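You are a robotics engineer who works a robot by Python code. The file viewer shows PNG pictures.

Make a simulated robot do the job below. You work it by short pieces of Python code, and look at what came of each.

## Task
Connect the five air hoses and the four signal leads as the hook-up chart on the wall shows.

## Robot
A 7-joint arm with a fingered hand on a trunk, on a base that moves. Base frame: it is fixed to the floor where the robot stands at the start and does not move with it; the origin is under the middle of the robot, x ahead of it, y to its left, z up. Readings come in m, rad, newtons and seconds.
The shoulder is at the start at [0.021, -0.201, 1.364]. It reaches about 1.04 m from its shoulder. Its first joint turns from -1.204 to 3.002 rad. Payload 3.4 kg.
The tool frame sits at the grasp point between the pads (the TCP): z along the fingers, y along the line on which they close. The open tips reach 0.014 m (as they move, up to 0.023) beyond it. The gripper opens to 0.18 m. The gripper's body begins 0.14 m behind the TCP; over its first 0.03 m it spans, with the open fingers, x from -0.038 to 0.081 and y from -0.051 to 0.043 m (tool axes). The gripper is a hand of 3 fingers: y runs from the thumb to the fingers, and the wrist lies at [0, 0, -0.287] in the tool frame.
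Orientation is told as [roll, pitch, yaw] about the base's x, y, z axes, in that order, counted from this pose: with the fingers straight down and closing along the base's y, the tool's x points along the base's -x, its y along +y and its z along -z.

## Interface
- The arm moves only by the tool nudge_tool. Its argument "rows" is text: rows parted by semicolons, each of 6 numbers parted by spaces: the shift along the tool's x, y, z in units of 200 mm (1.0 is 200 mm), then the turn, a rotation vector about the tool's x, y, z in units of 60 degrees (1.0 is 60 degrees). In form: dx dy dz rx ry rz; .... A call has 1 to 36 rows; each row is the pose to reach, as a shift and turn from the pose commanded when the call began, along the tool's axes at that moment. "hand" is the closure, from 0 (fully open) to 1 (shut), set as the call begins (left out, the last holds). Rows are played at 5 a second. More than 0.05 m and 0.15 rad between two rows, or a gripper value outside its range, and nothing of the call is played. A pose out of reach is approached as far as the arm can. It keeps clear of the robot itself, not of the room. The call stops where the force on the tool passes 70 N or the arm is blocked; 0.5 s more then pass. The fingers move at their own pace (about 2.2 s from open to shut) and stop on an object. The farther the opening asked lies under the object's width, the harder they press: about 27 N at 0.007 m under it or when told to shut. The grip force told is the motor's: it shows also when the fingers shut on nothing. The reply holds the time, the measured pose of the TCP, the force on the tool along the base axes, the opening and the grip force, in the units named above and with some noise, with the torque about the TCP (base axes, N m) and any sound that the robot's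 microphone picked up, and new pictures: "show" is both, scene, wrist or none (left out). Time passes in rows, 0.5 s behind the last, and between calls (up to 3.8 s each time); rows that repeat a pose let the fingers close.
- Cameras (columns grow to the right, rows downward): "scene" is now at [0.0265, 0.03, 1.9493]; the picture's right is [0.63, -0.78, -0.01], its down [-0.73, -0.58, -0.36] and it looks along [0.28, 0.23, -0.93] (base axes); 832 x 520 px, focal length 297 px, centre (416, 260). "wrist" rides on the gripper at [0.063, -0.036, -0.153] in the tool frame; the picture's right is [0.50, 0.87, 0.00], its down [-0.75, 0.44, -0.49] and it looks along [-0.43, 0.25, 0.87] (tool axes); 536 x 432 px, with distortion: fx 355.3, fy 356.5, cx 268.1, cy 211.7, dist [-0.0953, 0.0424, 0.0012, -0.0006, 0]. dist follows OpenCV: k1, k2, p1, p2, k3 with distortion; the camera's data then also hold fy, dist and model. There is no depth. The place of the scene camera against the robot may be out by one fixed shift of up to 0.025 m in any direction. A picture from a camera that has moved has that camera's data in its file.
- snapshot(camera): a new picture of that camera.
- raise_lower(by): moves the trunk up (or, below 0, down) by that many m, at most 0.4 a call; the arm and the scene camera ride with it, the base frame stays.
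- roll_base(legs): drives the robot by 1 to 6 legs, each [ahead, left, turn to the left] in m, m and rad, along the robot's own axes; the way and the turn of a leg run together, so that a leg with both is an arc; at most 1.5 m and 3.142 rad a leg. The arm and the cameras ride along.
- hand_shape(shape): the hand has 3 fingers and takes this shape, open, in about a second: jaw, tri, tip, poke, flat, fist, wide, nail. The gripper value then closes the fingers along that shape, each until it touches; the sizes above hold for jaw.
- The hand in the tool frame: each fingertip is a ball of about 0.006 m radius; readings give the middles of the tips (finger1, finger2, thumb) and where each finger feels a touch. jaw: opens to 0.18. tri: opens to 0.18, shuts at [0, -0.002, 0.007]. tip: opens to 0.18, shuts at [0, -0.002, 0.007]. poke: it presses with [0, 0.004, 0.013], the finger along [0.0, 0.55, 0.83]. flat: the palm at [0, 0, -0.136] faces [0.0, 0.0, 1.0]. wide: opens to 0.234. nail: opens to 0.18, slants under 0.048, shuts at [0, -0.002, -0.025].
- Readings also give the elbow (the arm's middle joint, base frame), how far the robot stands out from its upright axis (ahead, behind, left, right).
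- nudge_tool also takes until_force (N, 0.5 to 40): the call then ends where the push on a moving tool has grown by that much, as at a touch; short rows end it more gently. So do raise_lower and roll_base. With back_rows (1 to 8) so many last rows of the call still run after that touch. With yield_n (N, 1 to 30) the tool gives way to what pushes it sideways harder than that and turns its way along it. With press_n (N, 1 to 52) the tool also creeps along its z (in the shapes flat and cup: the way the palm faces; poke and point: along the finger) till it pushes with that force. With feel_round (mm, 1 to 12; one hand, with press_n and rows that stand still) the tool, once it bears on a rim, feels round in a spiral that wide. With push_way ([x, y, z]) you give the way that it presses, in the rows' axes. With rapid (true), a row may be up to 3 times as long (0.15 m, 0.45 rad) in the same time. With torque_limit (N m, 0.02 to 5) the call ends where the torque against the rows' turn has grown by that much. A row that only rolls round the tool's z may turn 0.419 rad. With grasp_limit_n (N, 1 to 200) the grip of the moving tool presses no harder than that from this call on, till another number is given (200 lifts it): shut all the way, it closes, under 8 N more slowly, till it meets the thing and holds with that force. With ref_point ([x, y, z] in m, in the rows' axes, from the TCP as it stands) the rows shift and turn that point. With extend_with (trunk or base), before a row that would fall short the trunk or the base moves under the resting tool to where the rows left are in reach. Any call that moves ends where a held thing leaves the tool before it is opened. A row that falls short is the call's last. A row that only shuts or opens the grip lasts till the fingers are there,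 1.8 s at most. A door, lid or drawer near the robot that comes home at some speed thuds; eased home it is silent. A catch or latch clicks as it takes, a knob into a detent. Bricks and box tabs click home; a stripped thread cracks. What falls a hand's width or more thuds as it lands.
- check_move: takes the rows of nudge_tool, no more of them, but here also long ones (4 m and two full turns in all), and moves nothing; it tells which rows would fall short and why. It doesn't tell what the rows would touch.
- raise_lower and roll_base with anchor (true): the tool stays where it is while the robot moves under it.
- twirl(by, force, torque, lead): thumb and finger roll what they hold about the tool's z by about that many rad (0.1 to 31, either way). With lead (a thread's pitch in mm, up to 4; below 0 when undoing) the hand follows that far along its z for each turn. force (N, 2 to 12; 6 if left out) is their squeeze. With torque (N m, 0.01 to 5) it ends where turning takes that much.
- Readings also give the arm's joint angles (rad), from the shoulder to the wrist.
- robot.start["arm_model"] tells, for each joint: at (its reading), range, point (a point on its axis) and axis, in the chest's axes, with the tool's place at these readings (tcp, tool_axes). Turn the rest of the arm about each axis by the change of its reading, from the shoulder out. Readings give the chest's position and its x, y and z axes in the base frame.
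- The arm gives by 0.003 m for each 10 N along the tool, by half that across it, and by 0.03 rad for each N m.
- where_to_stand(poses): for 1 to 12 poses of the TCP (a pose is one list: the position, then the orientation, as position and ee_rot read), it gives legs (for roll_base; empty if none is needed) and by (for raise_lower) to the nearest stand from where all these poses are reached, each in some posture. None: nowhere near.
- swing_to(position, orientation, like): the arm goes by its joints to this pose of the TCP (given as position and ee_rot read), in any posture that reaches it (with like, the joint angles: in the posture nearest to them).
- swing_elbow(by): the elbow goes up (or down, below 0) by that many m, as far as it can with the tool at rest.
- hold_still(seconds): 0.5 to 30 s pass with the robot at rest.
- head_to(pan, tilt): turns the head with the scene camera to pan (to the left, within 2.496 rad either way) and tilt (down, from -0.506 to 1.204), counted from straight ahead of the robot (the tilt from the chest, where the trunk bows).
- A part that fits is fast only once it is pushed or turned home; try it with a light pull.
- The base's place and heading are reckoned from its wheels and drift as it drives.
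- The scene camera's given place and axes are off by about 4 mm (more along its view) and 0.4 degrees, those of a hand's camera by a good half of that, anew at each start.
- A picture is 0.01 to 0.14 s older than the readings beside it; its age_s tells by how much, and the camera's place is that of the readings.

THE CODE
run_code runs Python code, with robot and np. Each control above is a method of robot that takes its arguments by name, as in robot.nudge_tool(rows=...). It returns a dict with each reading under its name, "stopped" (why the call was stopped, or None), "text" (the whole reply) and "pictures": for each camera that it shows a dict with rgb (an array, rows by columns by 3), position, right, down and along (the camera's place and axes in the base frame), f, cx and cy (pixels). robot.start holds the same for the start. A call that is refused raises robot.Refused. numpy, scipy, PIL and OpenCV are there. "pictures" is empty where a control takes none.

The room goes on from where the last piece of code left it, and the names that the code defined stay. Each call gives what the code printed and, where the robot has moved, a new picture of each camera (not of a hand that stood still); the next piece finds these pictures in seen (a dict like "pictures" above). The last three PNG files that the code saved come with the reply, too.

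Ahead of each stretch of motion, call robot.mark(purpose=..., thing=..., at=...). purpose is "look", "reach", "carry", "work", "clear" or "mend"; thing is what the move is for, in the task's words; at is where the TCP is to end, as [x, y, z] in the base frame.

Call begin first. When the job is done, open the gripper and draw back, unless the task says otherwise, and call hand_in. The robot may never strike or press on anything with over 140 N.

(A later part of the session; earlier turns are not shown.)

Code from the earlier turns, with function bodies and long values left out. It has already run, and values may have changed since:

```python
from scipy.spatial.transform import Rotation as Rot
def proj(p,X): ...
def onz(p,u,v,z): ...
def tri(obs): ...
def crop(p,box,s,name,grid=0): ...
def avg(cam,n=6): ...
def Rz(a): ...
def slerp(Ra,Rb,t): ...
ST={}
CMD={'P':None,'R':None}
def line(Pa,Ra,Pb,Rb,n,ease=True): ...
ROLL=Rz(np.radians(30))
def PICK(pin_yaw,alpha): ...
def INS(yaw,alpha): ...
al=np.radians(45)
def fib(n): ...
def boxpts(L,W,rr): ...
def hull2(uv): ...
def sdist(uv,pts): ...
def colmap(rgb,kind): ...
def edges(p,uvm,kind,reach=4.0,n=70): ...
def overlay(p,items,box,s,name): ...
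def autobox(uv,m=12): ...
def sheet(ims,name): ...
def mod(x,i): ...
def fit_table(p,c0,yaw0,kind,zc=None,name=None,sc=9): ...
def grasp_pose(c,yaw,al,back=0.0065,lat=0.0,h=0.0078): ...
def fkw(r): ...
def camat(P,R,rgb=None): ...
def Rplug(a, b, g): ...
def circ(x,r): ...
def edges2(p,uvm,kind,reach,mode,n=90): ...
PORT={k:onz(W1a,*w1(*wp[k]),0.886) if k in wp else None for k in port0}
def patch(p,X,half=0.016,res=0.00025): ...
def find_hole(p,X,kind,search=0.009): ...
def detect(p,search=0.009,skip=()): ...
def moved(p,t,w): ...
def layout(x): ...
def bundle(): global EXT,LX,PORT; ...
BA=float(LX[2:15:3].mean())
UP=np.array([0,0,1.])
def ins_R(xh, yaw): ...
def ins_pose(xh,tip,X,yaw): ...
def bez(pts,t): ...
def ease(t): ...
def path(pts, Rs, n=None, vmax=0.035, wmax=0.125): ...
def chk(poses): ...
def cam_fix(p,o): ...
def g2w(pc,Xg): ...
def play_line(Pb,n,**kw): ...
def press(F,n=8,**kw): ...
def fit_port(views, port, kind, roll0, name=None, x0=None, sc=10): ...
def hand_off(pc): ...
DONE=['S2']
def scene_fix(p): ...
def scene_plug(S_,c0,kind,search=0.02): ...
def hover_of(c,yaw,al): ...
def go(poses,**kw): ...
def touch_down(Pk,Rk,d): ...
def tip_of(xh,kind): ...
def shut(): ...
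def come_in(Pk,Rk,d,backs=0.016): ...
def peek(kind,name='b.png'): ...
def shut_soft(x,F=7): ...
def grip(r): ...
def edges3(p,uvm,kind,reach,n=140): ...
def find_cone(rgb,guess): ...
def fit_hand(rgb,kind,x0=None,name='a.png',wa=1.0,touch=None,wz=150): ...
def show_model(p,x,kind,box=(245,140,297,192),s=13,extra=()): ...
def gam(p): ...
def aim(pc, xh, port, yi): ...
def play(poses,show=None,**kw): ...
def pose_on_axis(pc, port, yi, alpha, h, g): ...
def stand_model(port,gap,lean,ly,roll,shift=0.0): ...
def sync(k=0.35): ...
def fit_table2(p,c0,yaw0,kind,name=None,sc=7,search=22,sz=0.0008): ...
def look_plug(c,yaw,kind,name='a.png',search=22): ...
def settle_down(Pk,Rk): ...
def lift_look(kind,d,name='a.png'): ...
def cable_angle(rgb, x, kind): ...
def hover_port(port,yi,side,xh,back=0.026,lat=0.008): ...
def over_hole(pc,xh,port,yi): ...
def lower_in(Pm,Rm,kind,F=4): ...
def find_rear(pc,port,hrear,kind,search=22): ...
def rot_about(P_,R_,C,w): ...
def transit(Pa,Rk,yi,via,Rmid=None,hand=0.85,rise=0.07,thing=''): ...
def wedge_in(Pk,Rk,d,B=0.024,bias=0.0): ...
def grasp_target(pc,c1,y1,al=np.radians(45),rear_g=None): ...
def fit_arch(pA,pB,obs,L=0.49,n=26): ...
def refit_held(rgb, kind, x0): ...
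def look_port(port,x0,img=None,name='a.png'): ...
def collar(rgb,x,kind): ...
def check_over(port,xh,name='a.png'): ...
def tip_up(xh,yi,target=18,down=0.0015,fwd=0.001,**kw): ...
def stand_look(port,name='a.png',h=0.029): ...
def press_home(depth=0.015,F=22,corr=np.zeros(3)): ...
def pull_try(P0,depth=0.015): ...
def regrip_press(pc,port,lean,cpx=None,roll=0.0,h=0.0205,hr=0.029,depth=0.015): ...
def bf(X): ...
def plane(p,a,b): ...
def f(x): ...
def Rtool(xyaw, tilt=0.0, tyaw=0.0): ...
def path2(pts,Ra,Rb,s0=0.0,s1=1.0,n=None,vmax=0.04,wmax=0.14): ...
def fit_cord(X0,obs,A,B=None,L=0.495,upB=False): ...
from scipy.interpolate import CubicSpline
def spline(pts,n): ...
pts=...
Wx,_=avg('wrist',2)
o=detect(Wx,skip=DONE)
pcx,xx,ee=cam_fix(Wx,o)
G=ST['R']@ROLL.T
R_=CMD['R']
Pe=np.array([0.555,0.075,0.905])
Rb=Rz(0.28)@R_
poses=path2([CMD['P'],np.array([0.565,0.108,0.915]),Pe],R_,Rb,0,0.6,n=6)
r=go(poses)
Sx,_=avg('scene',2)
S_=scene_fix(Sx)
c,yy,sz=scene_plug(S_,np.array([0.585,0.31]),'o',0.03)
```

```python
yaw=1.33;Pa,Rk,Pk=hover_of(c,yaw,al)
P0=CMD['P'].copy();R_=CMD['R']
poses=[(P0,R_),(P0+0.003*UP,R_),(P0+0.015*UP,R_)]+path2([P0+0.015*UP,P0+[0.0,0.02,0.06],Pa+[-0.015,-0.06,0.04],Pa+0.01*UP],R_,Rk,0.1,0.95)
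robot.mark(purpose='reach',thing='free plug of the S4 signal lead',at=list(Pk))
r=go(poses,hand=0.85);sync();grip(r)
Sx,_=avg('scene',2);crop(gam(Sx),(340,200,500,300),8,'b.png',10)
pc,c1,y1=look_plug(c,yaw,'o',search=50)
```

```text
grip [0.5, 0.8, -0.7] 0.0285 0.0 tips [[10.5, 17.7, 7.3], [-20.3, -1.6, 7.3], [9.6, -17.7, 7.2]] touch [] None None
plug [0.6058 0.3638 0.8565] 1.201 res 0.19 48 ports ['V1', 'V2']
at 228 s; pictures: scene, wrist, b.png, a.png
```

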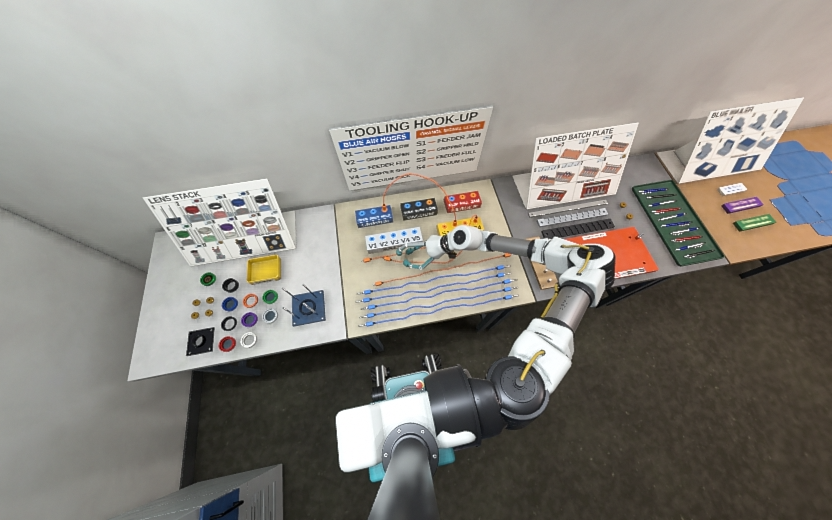

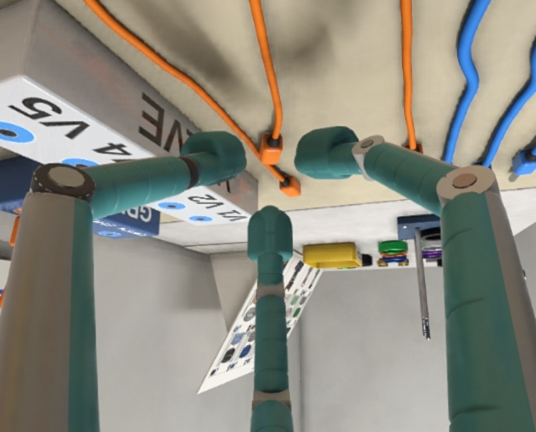

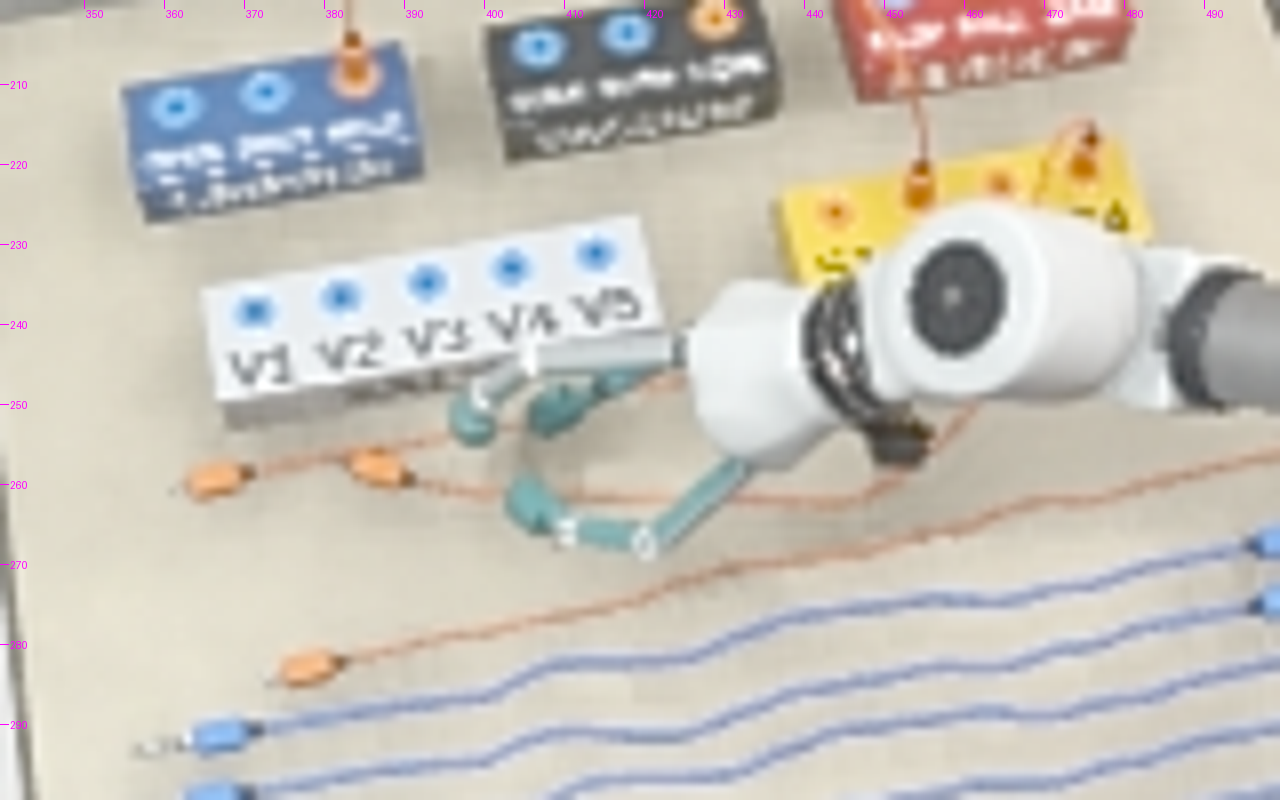

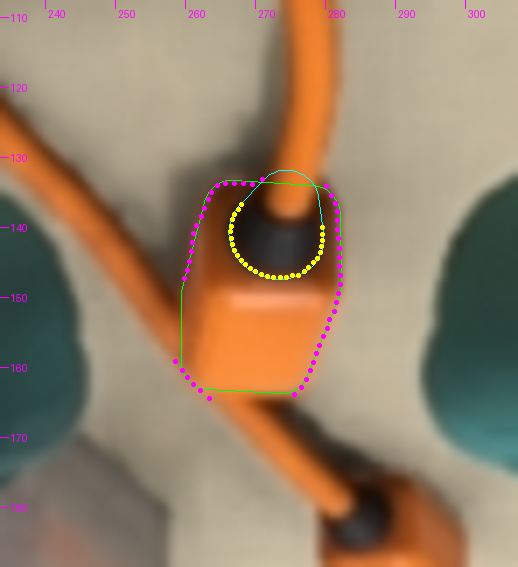

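```python
Pk,Rk,d=grasp_target(pc,c1,y1);lat=(Rk@ROLL.T)[:,1];print(Pk,lat)
Rk2=PICK(y1+0.08,al)
Pn=Pk+0.0068*UP
poses=path2([CMD['P'],Pn-0.01*d+0.025*UP,Pn+0.004*UP],CMD['R'],Rk,n=5)+[(Pn+s*lat+0.002*d,slerp(Rk,Rk2,s/0.022)) for s in (0.002,0.009,0.016,0.022)]
r=go(poses);grip(r);sync()
pc,c1,y1=look_plug(c1+0.017*lat,y1+0.08,'o',search=25)
Wx,_=avg('wrist',1);crop(gam(Wx),(160,60,380,240),6,'b.png',10)
```

```text
[0.6036 0.357  0.87  ] [-0.9325  0.3611  0.    ]
grip [-0.6, -0.2, 0.9] 0.0286 0.1 tips [[10.5, 17.7, 7.3], [-20.3, -1.6, 7.3], [9.6, -17.7, 7.2]] touch [] None None
plug [0.5866 0.3703 0.8569] 1.463 res 0.14 47 ports []
at 231 s; pictures: scene, wrist, a.png, b.png
```

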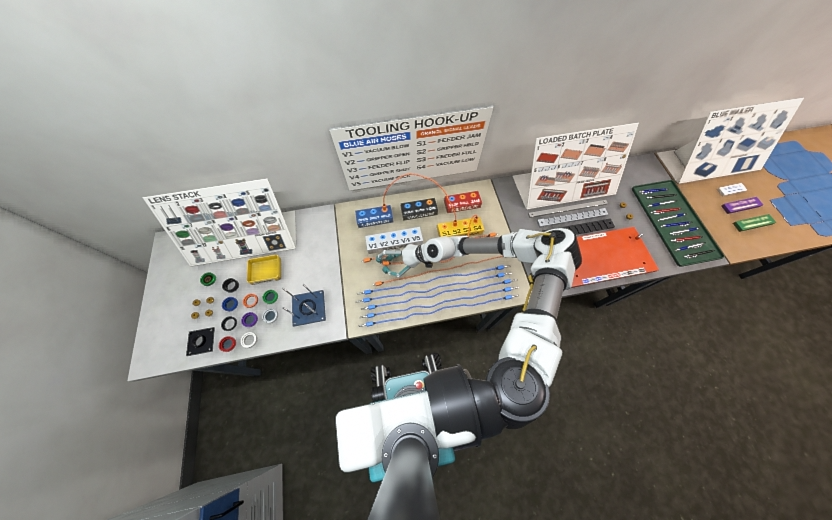

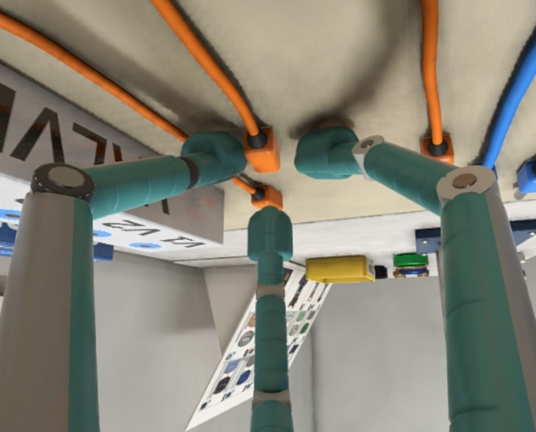

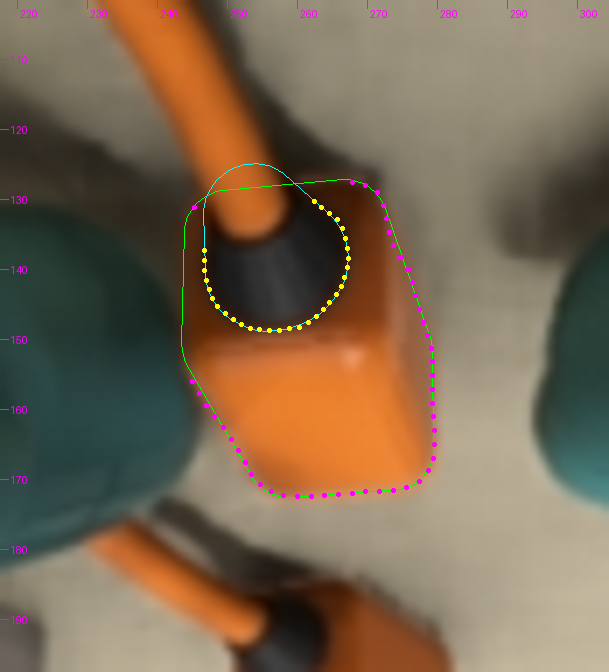

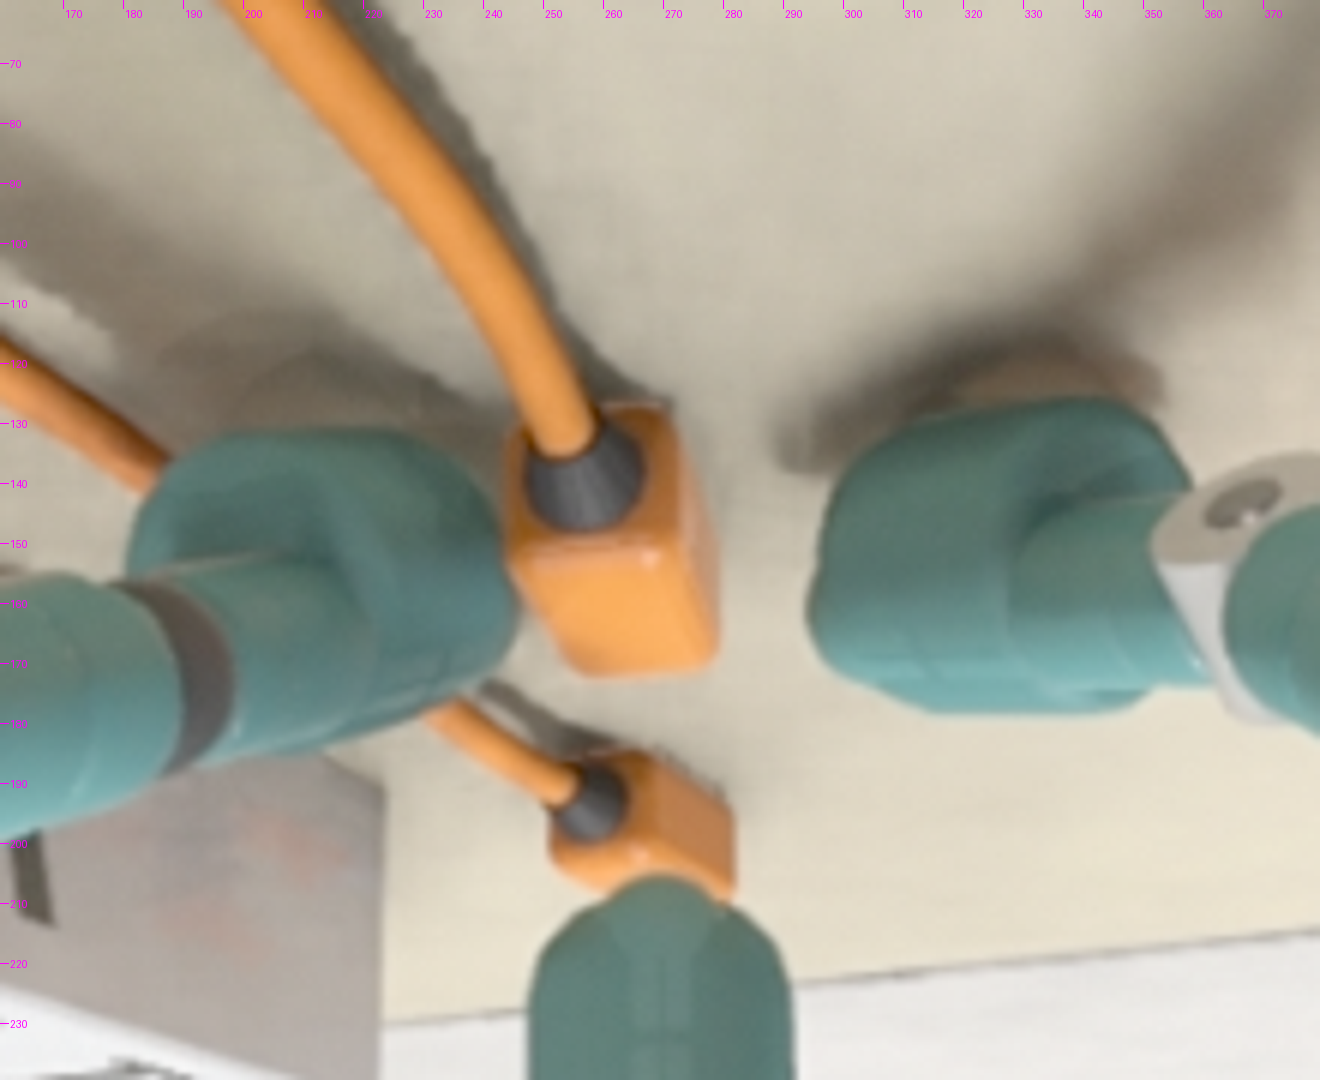

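```python
Pk,Rk,d=grasp_target(pc,c1,y1);print(Pk-CMD['P'])
r,off=settle_down(Pk,Rk)
x=peek('o')
```

```text
[ 0.0037 -0.0039 -0.0065]
stop stopped in row 6:  of 6 off [ 0.0002 -0.0011  0.0012] [None, None, [0.0038, -0.0213, 0.015]]
before shut: rear [0.0144 0.0022 0.0042] [44.8 -0.1 -0.1] 0.08 126 34
at 233 s; pictures: scene, wrist, b.png
```

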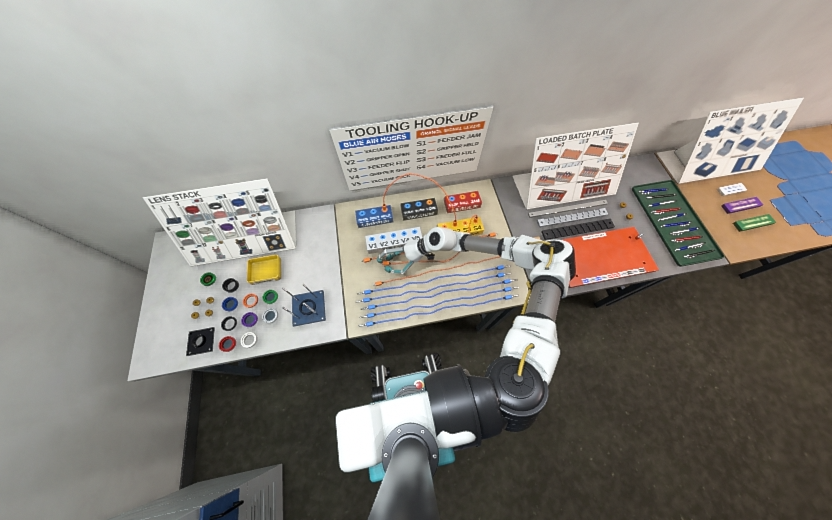

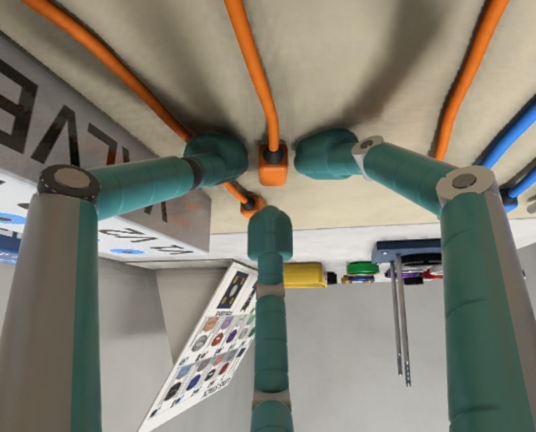

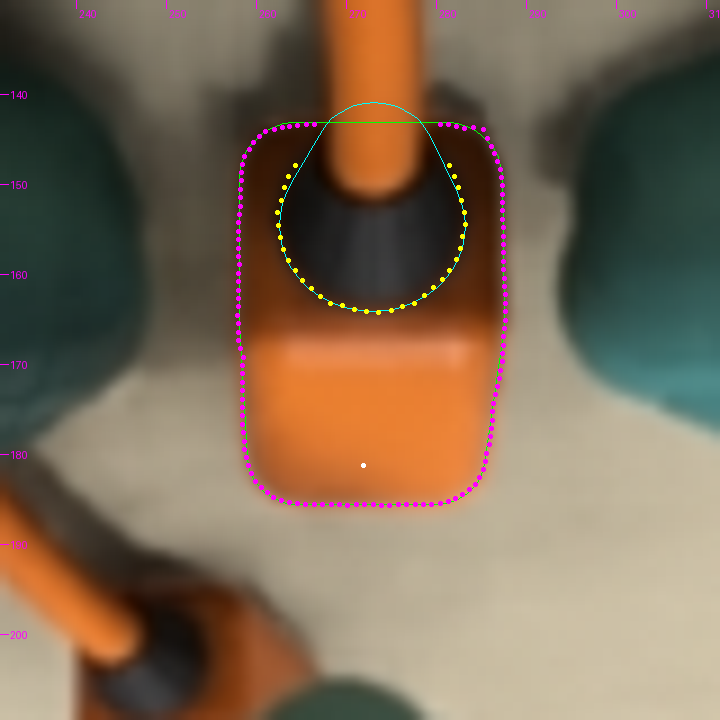

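```python
r=shut_soft(x)
robot.mark(purpose='carry',thing='S4 signal lead plug to VACUUM LOW',at=list(PORT['LOW']+0.025*UP))
xh,Wb=lift_look('o',d)
```

```text
grip [-0.1, 0.1, 3.8] 0.0134 7.0 tips [[5.6, 11.3, 7.0], [-8.2, -0.4, 6.5], [5.5, -11.3, 7.3]] touch [[5.9, 7.7, 7.2], [-7.4, 0.7, 12.2], [6.2, -6.6, 7.0]] None None
grip [-0.8, 0.3, -0.1] 0.012 4.9 tips [[5.6, 11.3, 7.0], [-6.1, 0.5, 6.6], [6.4, -10.7, 6.8]] touch [[6.3, 7.5, 6.8], [-2.1, -0.5, 9.2], [6.4, -6.6, 6.6]] None None
held [0.0119 0.0015 0.0015] [37.4 -2.6 -1. ] [-0.0099 -0.0001  0.0301] [np.float64(0.09476563934725846), 31, 34]
at 236 s; pictures: scene, wrist, a.png
```

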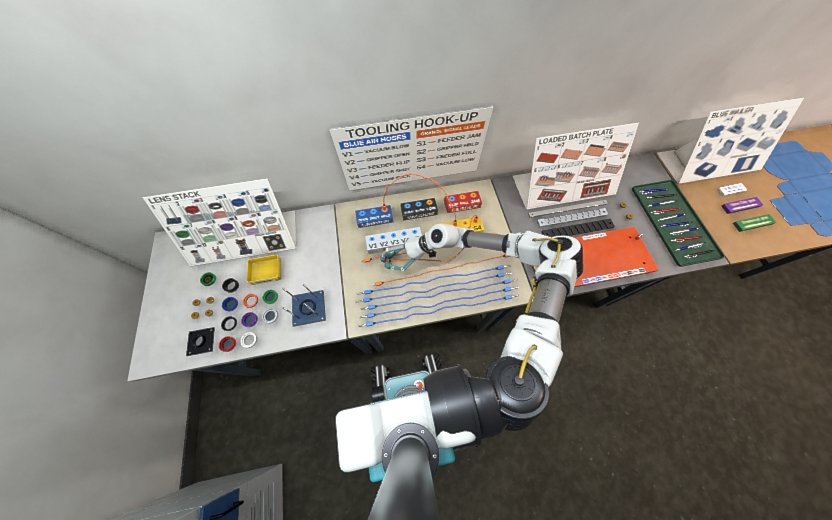

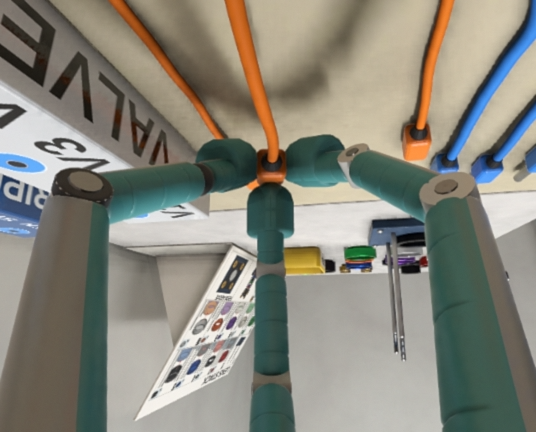

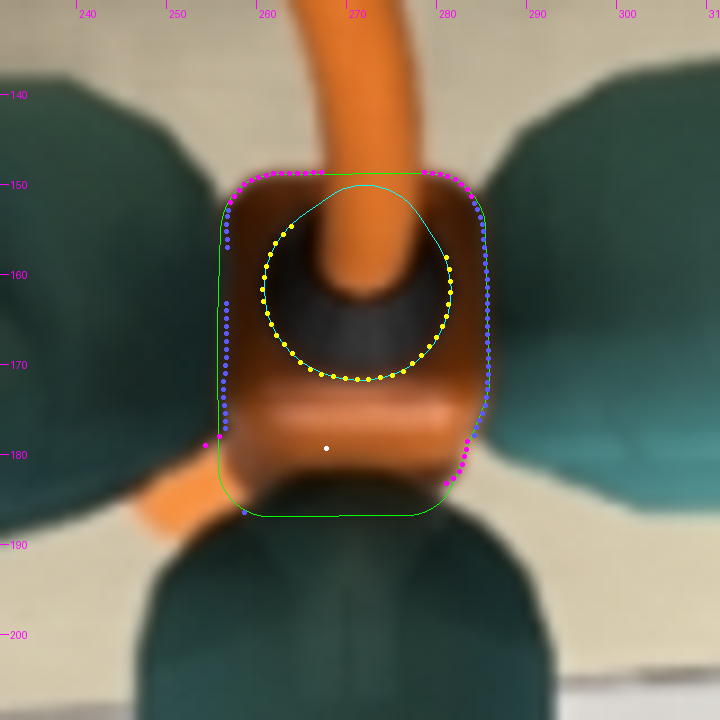

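```python
port='LOW';yi=BA-0.4
Ph,Rh,Pin=hover_port(port,yi,-1,xh)
P0=CMD['P']
poses=path2([P0,P0+[0,-0.02,0.08],np.array([0.70,0.25,0.99]),Ph+[-0.04,0.012,0.03],Ph],CMD['R'],Rh,0.05,0.85,vmax=0.035,wmax=0.125)
print(len(poses));r=go(poses);sync();grip(r)
Wa,o,pc,xh,tp,tw,ax=look_port(port,xh)
```

```text
26
grip [-0.5, 0.1, 0.4] 0.0136 5.1 tips [[5.0, 12.0, 7.5], [-5.3, -1.4, 5.7], [6.5, -11.3, 7.1]] touch [[4.9, 8.0, 7.1], [-1.6, -0.0, 8.2], [5.6, -6.7, 7.1]] None None
in hand [0.0107 0.0024 0.002 ] [30.7 -5.3 -0.1] res 0.23 19 29 | ports ['S1', 'S3', 'FLIP', 'FULL'] [ 0.      0.0001  0.0006  0.     -0.001   0.0011] 0.15 
 tip-port [-0.0231 -0.0015  0.0133] axis [ 0.1208  0.0112 -0.9926]
at 242 s; pictures: scene, wrist, a.png
```

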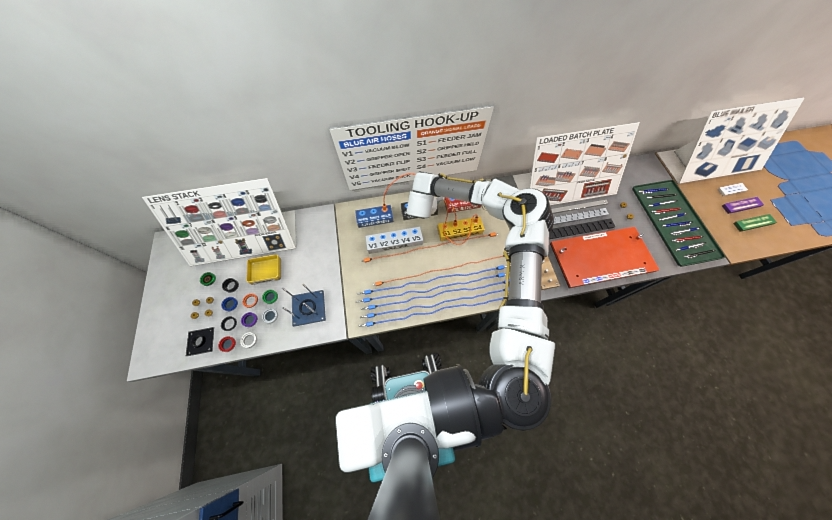

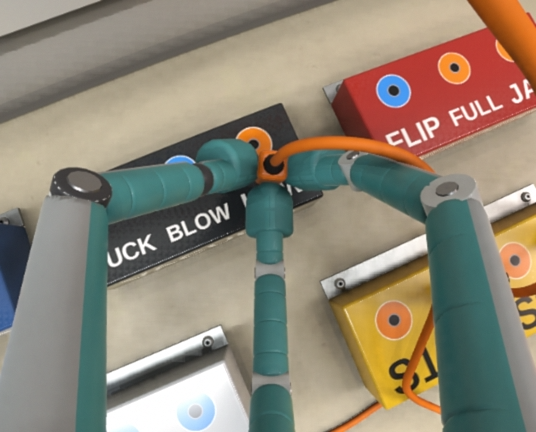

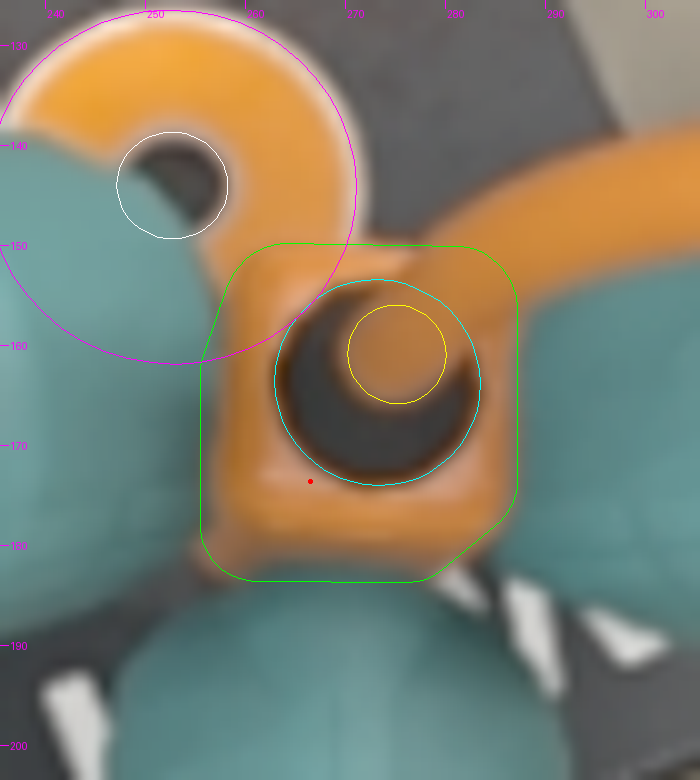

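```python
Pm,Rm=aim(pc,xh,port,yi)
r=go(path([CMD['P'],Pm+0.016*UP,Pm+0.005*UP],[CMD['R'],Rm],n=5));grip(r)
err,z,o,pc=check_over(port,xh)
```

```text
grip [-0.6, -0.1, 0.2] 0.0136 4.5 tips [[5.0, 12.0, 7.5], [-5.3, -1.4, 5.7], [6.5, -11.3, 7.1]] touch [[4.7, 7.0, 7.0], [-1.3, 0.4, 8.0], [6.6, -7.0, 7.3]] None None
over hole: err [-0.0002  0.0015  0.0043] collar shift px [0. 0.] ports ['S1', 'S3', 'FLIP', 'FULL'] 0.17
at 244 s; pictures: scene, wrist, a.png
```

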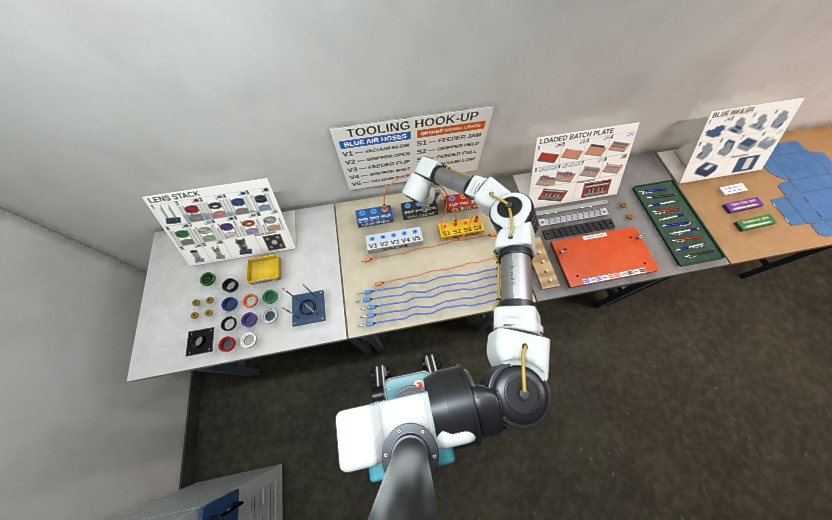

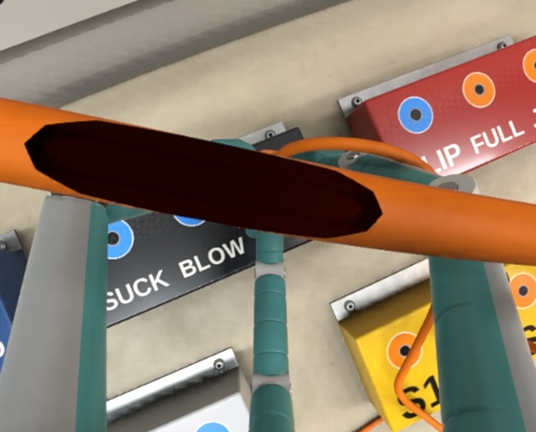

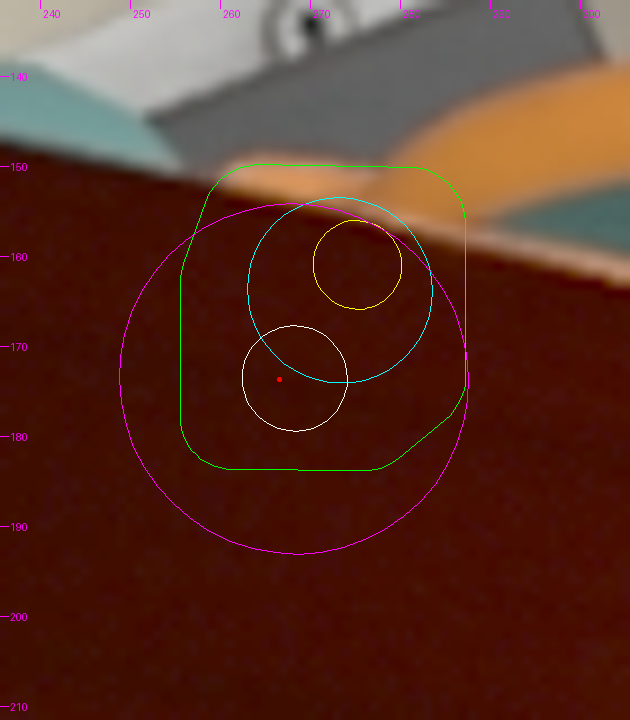

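```python
Pm=Pm-np.r_[err[:2],0]*0.9
r,dep=lower_in(Pm,Rm,'o',3)
Wx,_=avg('wrist',2);crop(gam(Wx),(180,100,360,260),6,'b.png',10)
```

```text
depth 0.0089 lat [-0.0002  0.0007]
grip [-1.2, 0.7, -0.5] 0.0122 6.3 tips [[3.8, 10.8, 7.3], [-4.5, -0.4, 5.3], [5.6, -10.6, 6.9]] touch [[5.0, 7.3, 6.8], [-1.3, 1.4, 9.7], [6.9, -7.2, 7.1]] stopped in row 8: the force on the tool changed by as much as was asked; the commanded pose now lies on the row's line, as far along as the tool got None
at 246 s; pictures: scene, wrist, b.png
```

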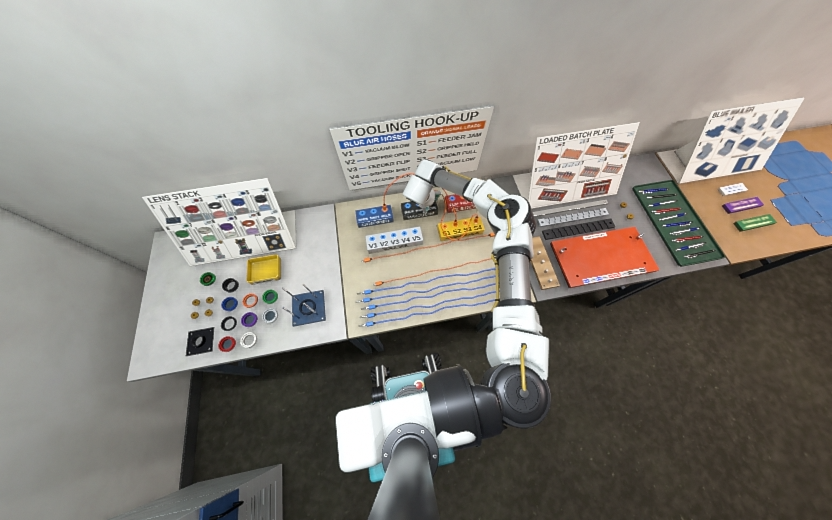

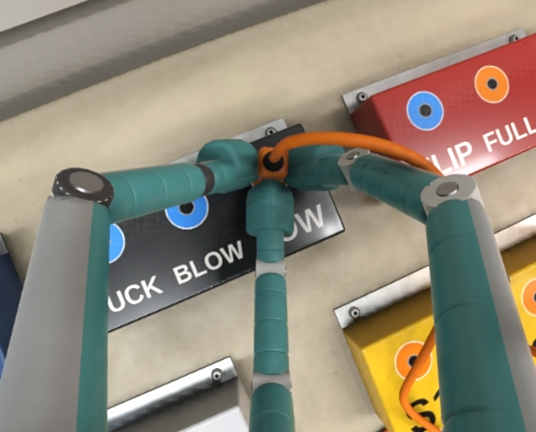

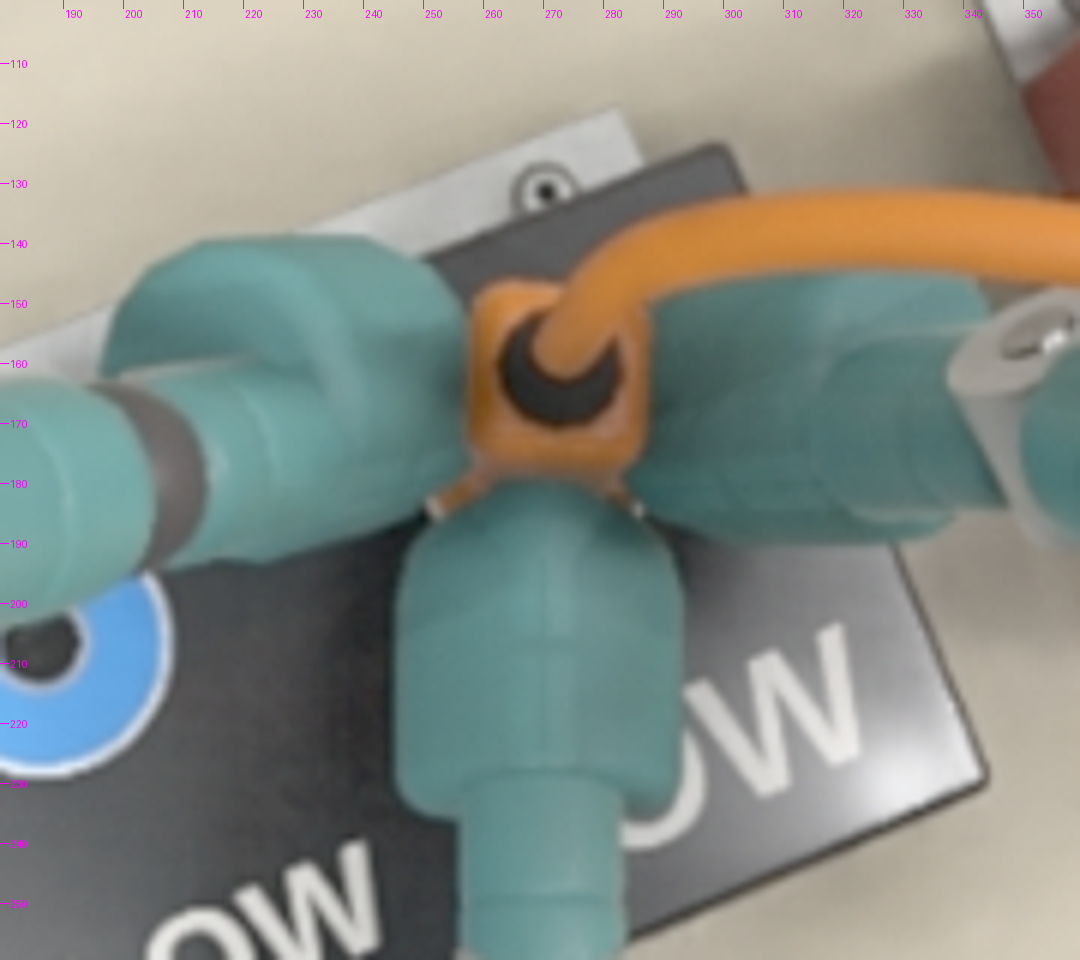

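```python
def top_pose(pc,port,yi,tilt,h,g=np.array([0.0,0.0005,0.007])):
    return pose_on_axis(pc,port,yi,np.radians(tilt),h,g)
def fix_now(port,n=2):
    Wg,_=avg('wrist',n);o=detect(Wg,skip=DONE+[port]);pc,xx,ee=cam_fix(Wg,o);return pc,o
pc,o=fix_now(port);print(list(o))
Pt,Rt=top_pose(pc,port,yi,19,0.039);print(Pt-CMD['P'],np.degrees(Rot.from_matrix(Rt@CMD['R'].T).magnitude()))
P0=CMD['P'].copy();R0_=CMD['R']
poses=[(P0,R0_),(P0+0.001*UP,R0_)]+line(P0+0.001*UP,R0_,Pt,Rt,3,False)
robot.mark(purpose='work',thing='press the plug home in VACUUM LOW',at=list(Pt-0.009*UP))
r=go(poses,hand=0.88);grip(r)
pc,lean=stand_look(port)
```

```text
['S1', 'FLIP', 'FULL']
[ 0.0068 -0.004   0.0218] 12.621469385588883
grip [0.2, 0.3, 0.4] 0.0207 0.1 tips [[9.0, 15.1, 7.7], [-17.6, 0.8, 7.8], [8.7, -15.2, 7.6]] touch [] None None
lean [ 0.0007 -0.0022  0.    ] [275.0184 176.2841] ['V4', 'V5', 'S1', 'SUCK', 'BLOW', 'FLIP', 'FULL']
at 248 s; pictures: scene, wrist, a.png
```

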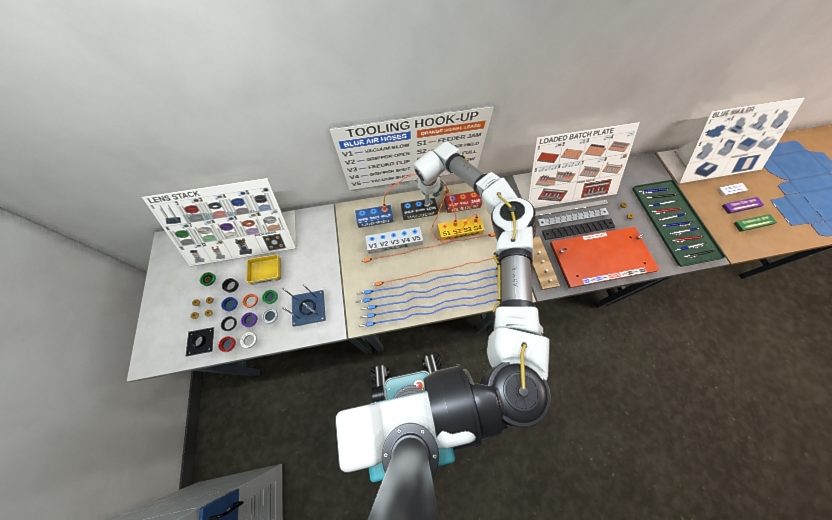

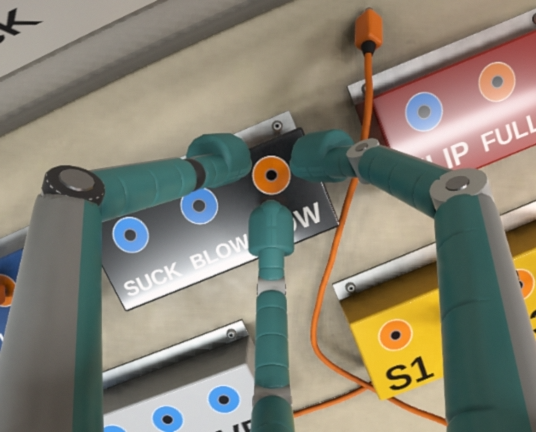

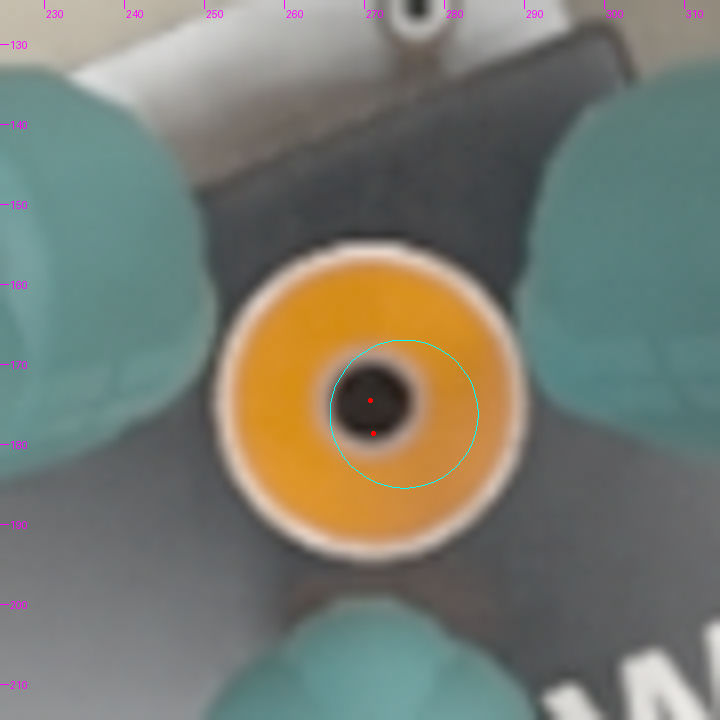

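```python
Sx,_=avg('scene',4);Wx,_=avg('wrist',3);S_=scene_fix(Sx);o=detect(Wx,skip=DONE);pcx,xx,ee=cam_fix(Wx,o)
crop(gam(Sx),(400,160,510,260),12,'a.png',5);crop(gam(Wx),(200,0,536,432),3,'b.png',20)
print(onz(pcx,369,30,0.857),bf(onz(pcx,369,30,0.857)))
```

```text
[0.9161 0.0779 0.857 ] [ 0.0615 -0.0977  0.857 ]
at 248 s; pictures: a.png, b.png
```

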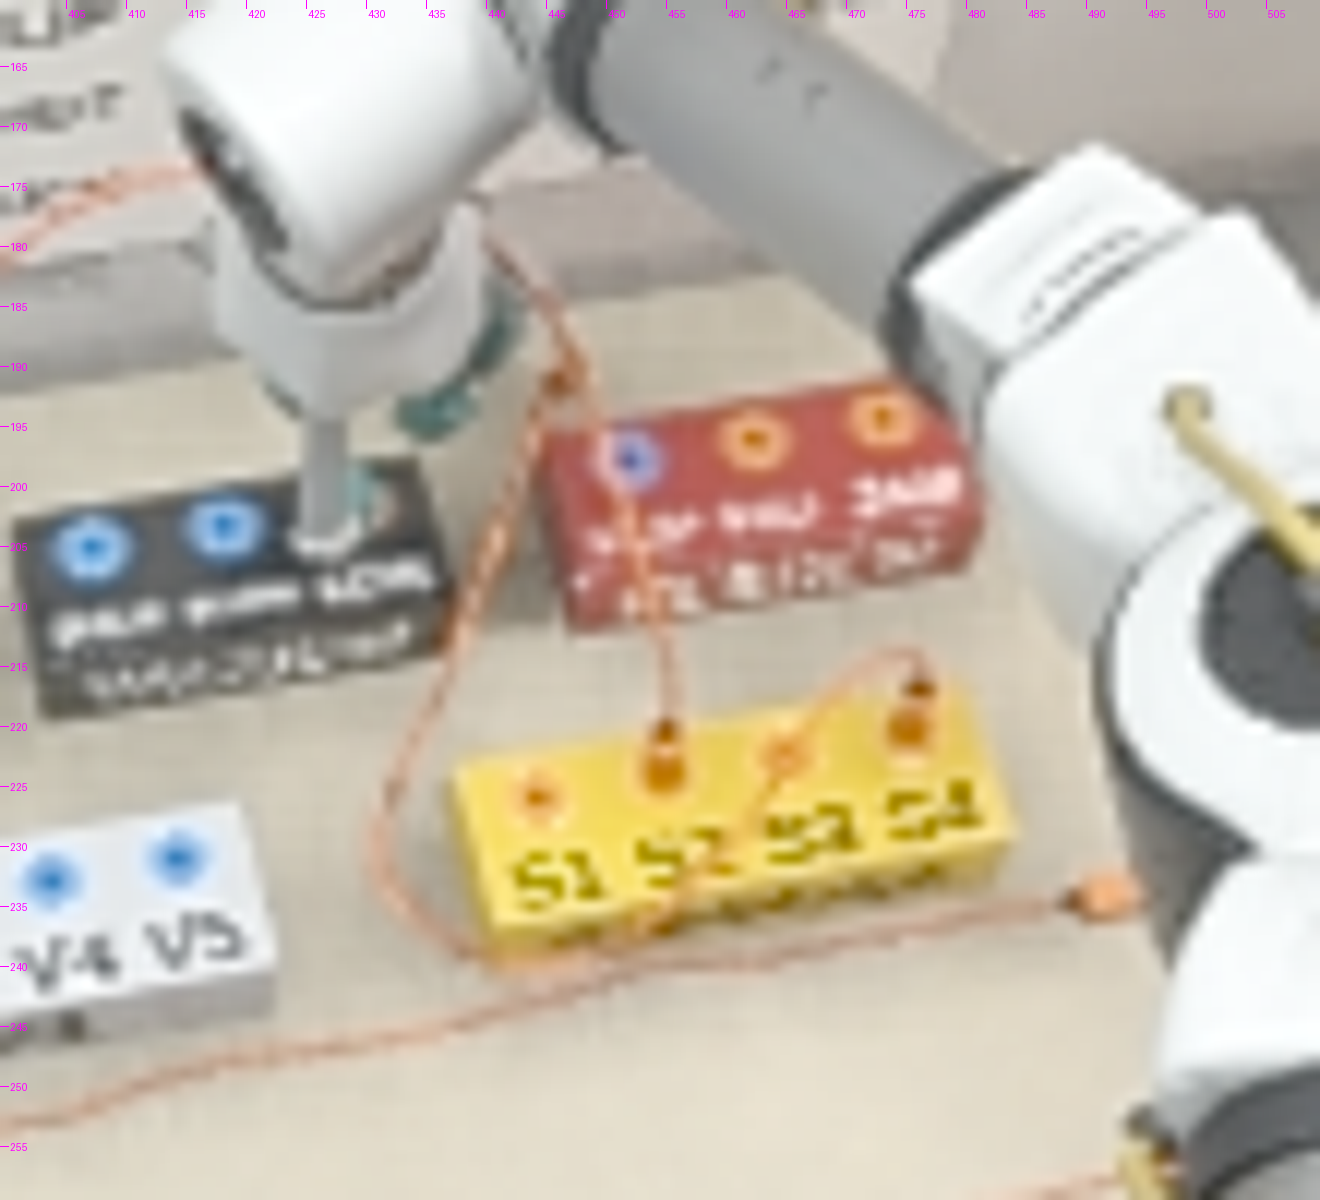

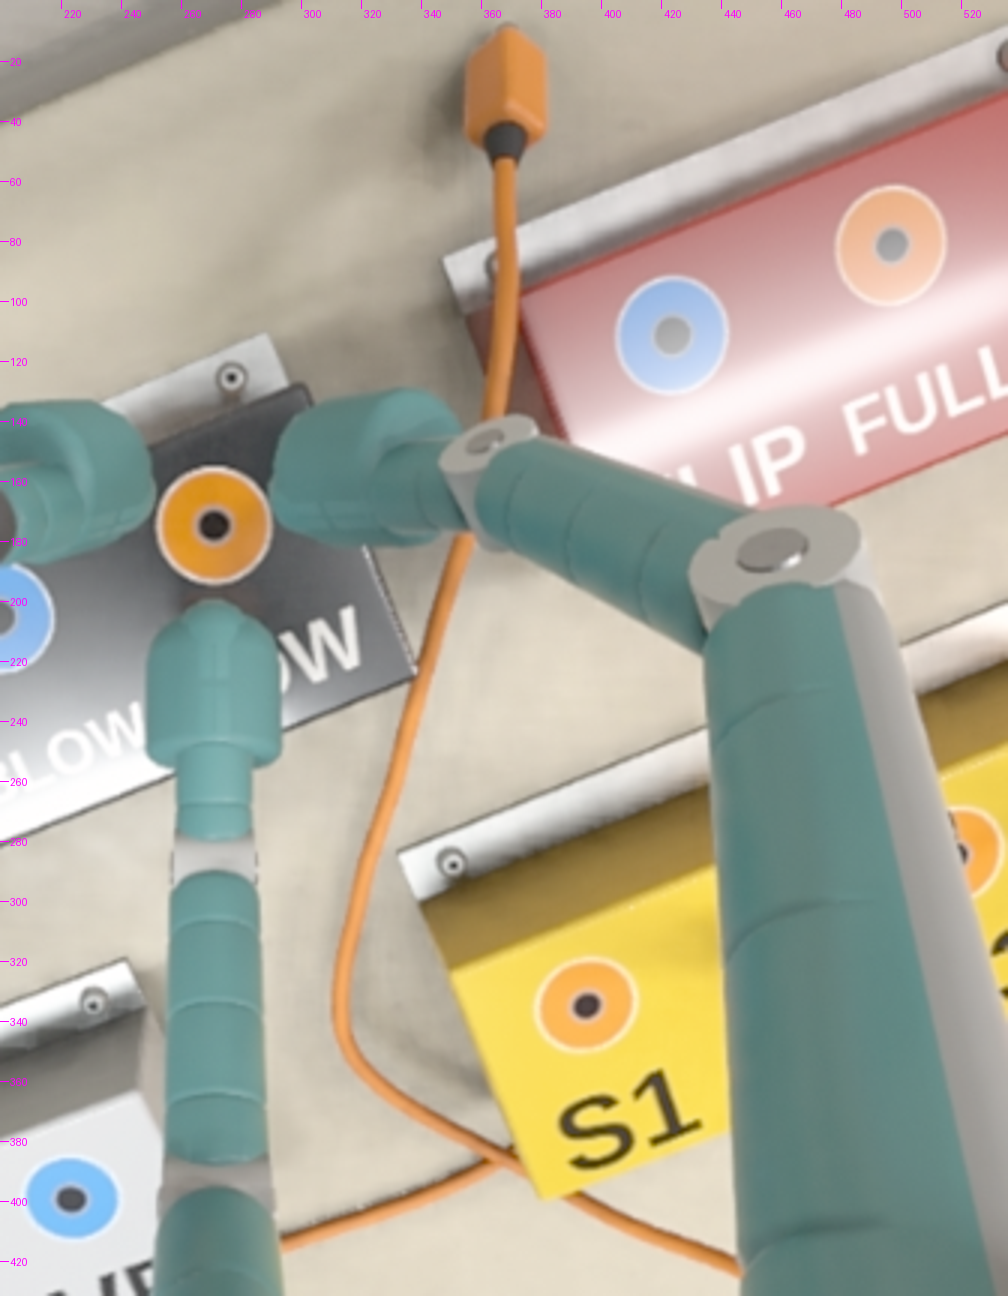

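```python
wp=[(368,53),(368.5,75),(368,100),(366,125),(364,138),(354,180),(345,208),(335,245),(323,285),(315,318),(314,340),(322,356),(345,373),(372,388),(400,403),(425,414),(445,423)]
sp=[(445.3,192.5),(443.5,197),(441.3,203),(438,211),(435.5,218),(432,225),(430.6,231),(432.5,235.5),(438,238.5),(445,239.5),(451,238.3),(456,234),(460,228.5),(464,222.5),(468,217.5),(472,214.2),(475,214)]
B,e=tri([(S_,445.6,191.8),(pcx,368,52)]);print(B,e)
A=PORT['S4']+0.034*UP
X0=np.array([A,[0.73,-0.012,0.95],[0.70,0.02,0.95],[0.67,0.07,0.91],[0.67,0.13,0.88],[0.71,0.175,0.87],[0.79,0.14,0.885],B])
s=np.r_[0,np.cumsum(np.linalg.norm(np.diff(X0,axis=0),axis=1))];X0=np.stack([np.interp(np.linspace(0,s[-1],26),s,X0[:,i]) for i in range(3)],1)
CO=fit_cord(X0,[(pcx,wp,1.0),(S_,sp,0.6)],A,B)
print(np.c_[np.arange(26),CO,np.array([bf(x) for x in CO])[:,:2]].round(3),np.linalg.norm(np.diff(CO,axis=0),axis=1).sum())
for nm,uv in dict(vac_back_r=(301,127),vac_front_r=(338,223),feed_back_l=(373,98),S_back_l=(349,323),S_front_l=(380,398)).items(): print(nm,bf(onz(pcx,*uv,0.8917)).round(3))
```

```text
[0.8987 0.0892 0.8784] [2.7571981886450883e-05, 2.7571981886437395e-05]
[[ 0.     0.734 -0.014  0.926 -0.13  -0.168]
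 [ 1.     0.733 -0.006  0.944 -0.13  -0.159]
 [ 2.     0.727  0.008  0.957 -0.134 -0.145]
 [ 3.     0.716  0.024  0.962 -0.144 -0.128]
 [ 4.     0.702  0.038  0.96  -0.156 -0.112]
 [ 5.     0.688  0.051  0.954 -0.168 -0.097]
 [ 6.     0.675  0.063  0.945 -0.18  -0.084]
 [ 7.     0.663  0.074  0.933 -0.19  -0.072]
 [ 8.     0.655  0.086  0.919 -0.197 -0.059]
 [ 9.     0.652  0.1    0.905 -0.198 -0.045]
 [10.     0.655  0.114  0.891 -0.193 -0.031]
 [11.     0.662  0.129  0.88  -0.185 -0.017]
 [12.     0.672  0.144  0.87  -0.173 -0.004]
 [13.     0.684  0.158  0.864 -0.16   0.01 ]
 [14.     0.7    0.17   0.862 -0.142  0.019]
 [15.     0.72   0.171  0.865 -0.122  0.018]
 [16.     0.738  0.164  0.87  -0.105  0.009]
 [17.     0.756  0.156  0.873 -0.088 -0.002]
 [18.     0.773  0.146  0.877 -0.072 -0.013]
 [19.     0.791  0.138  0.881 -0.056 -0.024]
 [20.     0.808  0.129  0.885 -0.039 -0.034]
 [21.     0.826  0.12   0.889 -0.023 -0.046]
 [22.     0.843  0.11   0.891 -0.007 -0.057]
 [23.     0.862  0.102  0.89   0.01  -0.067]
 [24.     0.88   0.096  0.886  0.028 -0.076]
 [25.     0.898  0.09   0.879  0.045 -0.084]] 0.500215658803437
vac_back_r [ 0.019 -0.027  0.892]
vac_front_r [-0.044 -0.027  0.892]
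feed_back_l [ 0.018 -0.073  0.892]
S_back_l [-0.109 -0.01   0.892]
S_front_l [-0.172 -0.011  0.892]
at 248 s; pictures: none, as the robot has not moved
```

```python
Cg=0.5*(CO[16]+CO[17]);tg=CO[17]-CO[16];cy=np.arctan2(tg[1],tg[0]);print(Cg,cy)
Rc=Rtool(cy-0.05,np.radians(13),cy+0.2)
Pc=Cg-Rc@np.array([0,-0.003,0.002])
Ph=Pc+0.042*UP
poses=path2([CMD['P'],np.array([0.77,0.17,0.945]),Ph],CMD['R'],Rc,0.2,1.0,vmax=0.03)
robot.mark(purpose='mend',thing='cord of the fallen VACUUM LOW signal lead',at=list(Pc))
print(chk(poses+[(Pc,Rc)]))
r=go(poses,hand=0.895);sync();grip(r)
Sx,_=avg('scene',3);Wx,_=avg('wrist',3);S_=scene_fix(Sx);o=detect(Wx,skip=DONE);pcx,xx,ee=cam_fix(Wx,o);print(list(o))
overlay(gam(Wx),[('line',proj(pcx,CO),(0,255,0)),('pts',proj(pcx,Cg),(0,255,255))],(150,0,420,330),4,'b.png')
overlay(gam(Sx),[('line',proj(S_,CO),(0,255,0))],(400,160,510,260),9,'a.png')
```

```text
[0.747  0.1598 0.8715] -0.44552452708229234
every row is in reach
grip [-0.7, 0.6, -0.4] 0.0178 0.0 tips [[8.6, 14.5, 7.7], [-16.1, -0.1, 6.5], [8.0, -13.4, 8.5]] touch [] None None
['V5', 'S1']
at 250 s; pictures: scene, wrist, b.png, a.png
```

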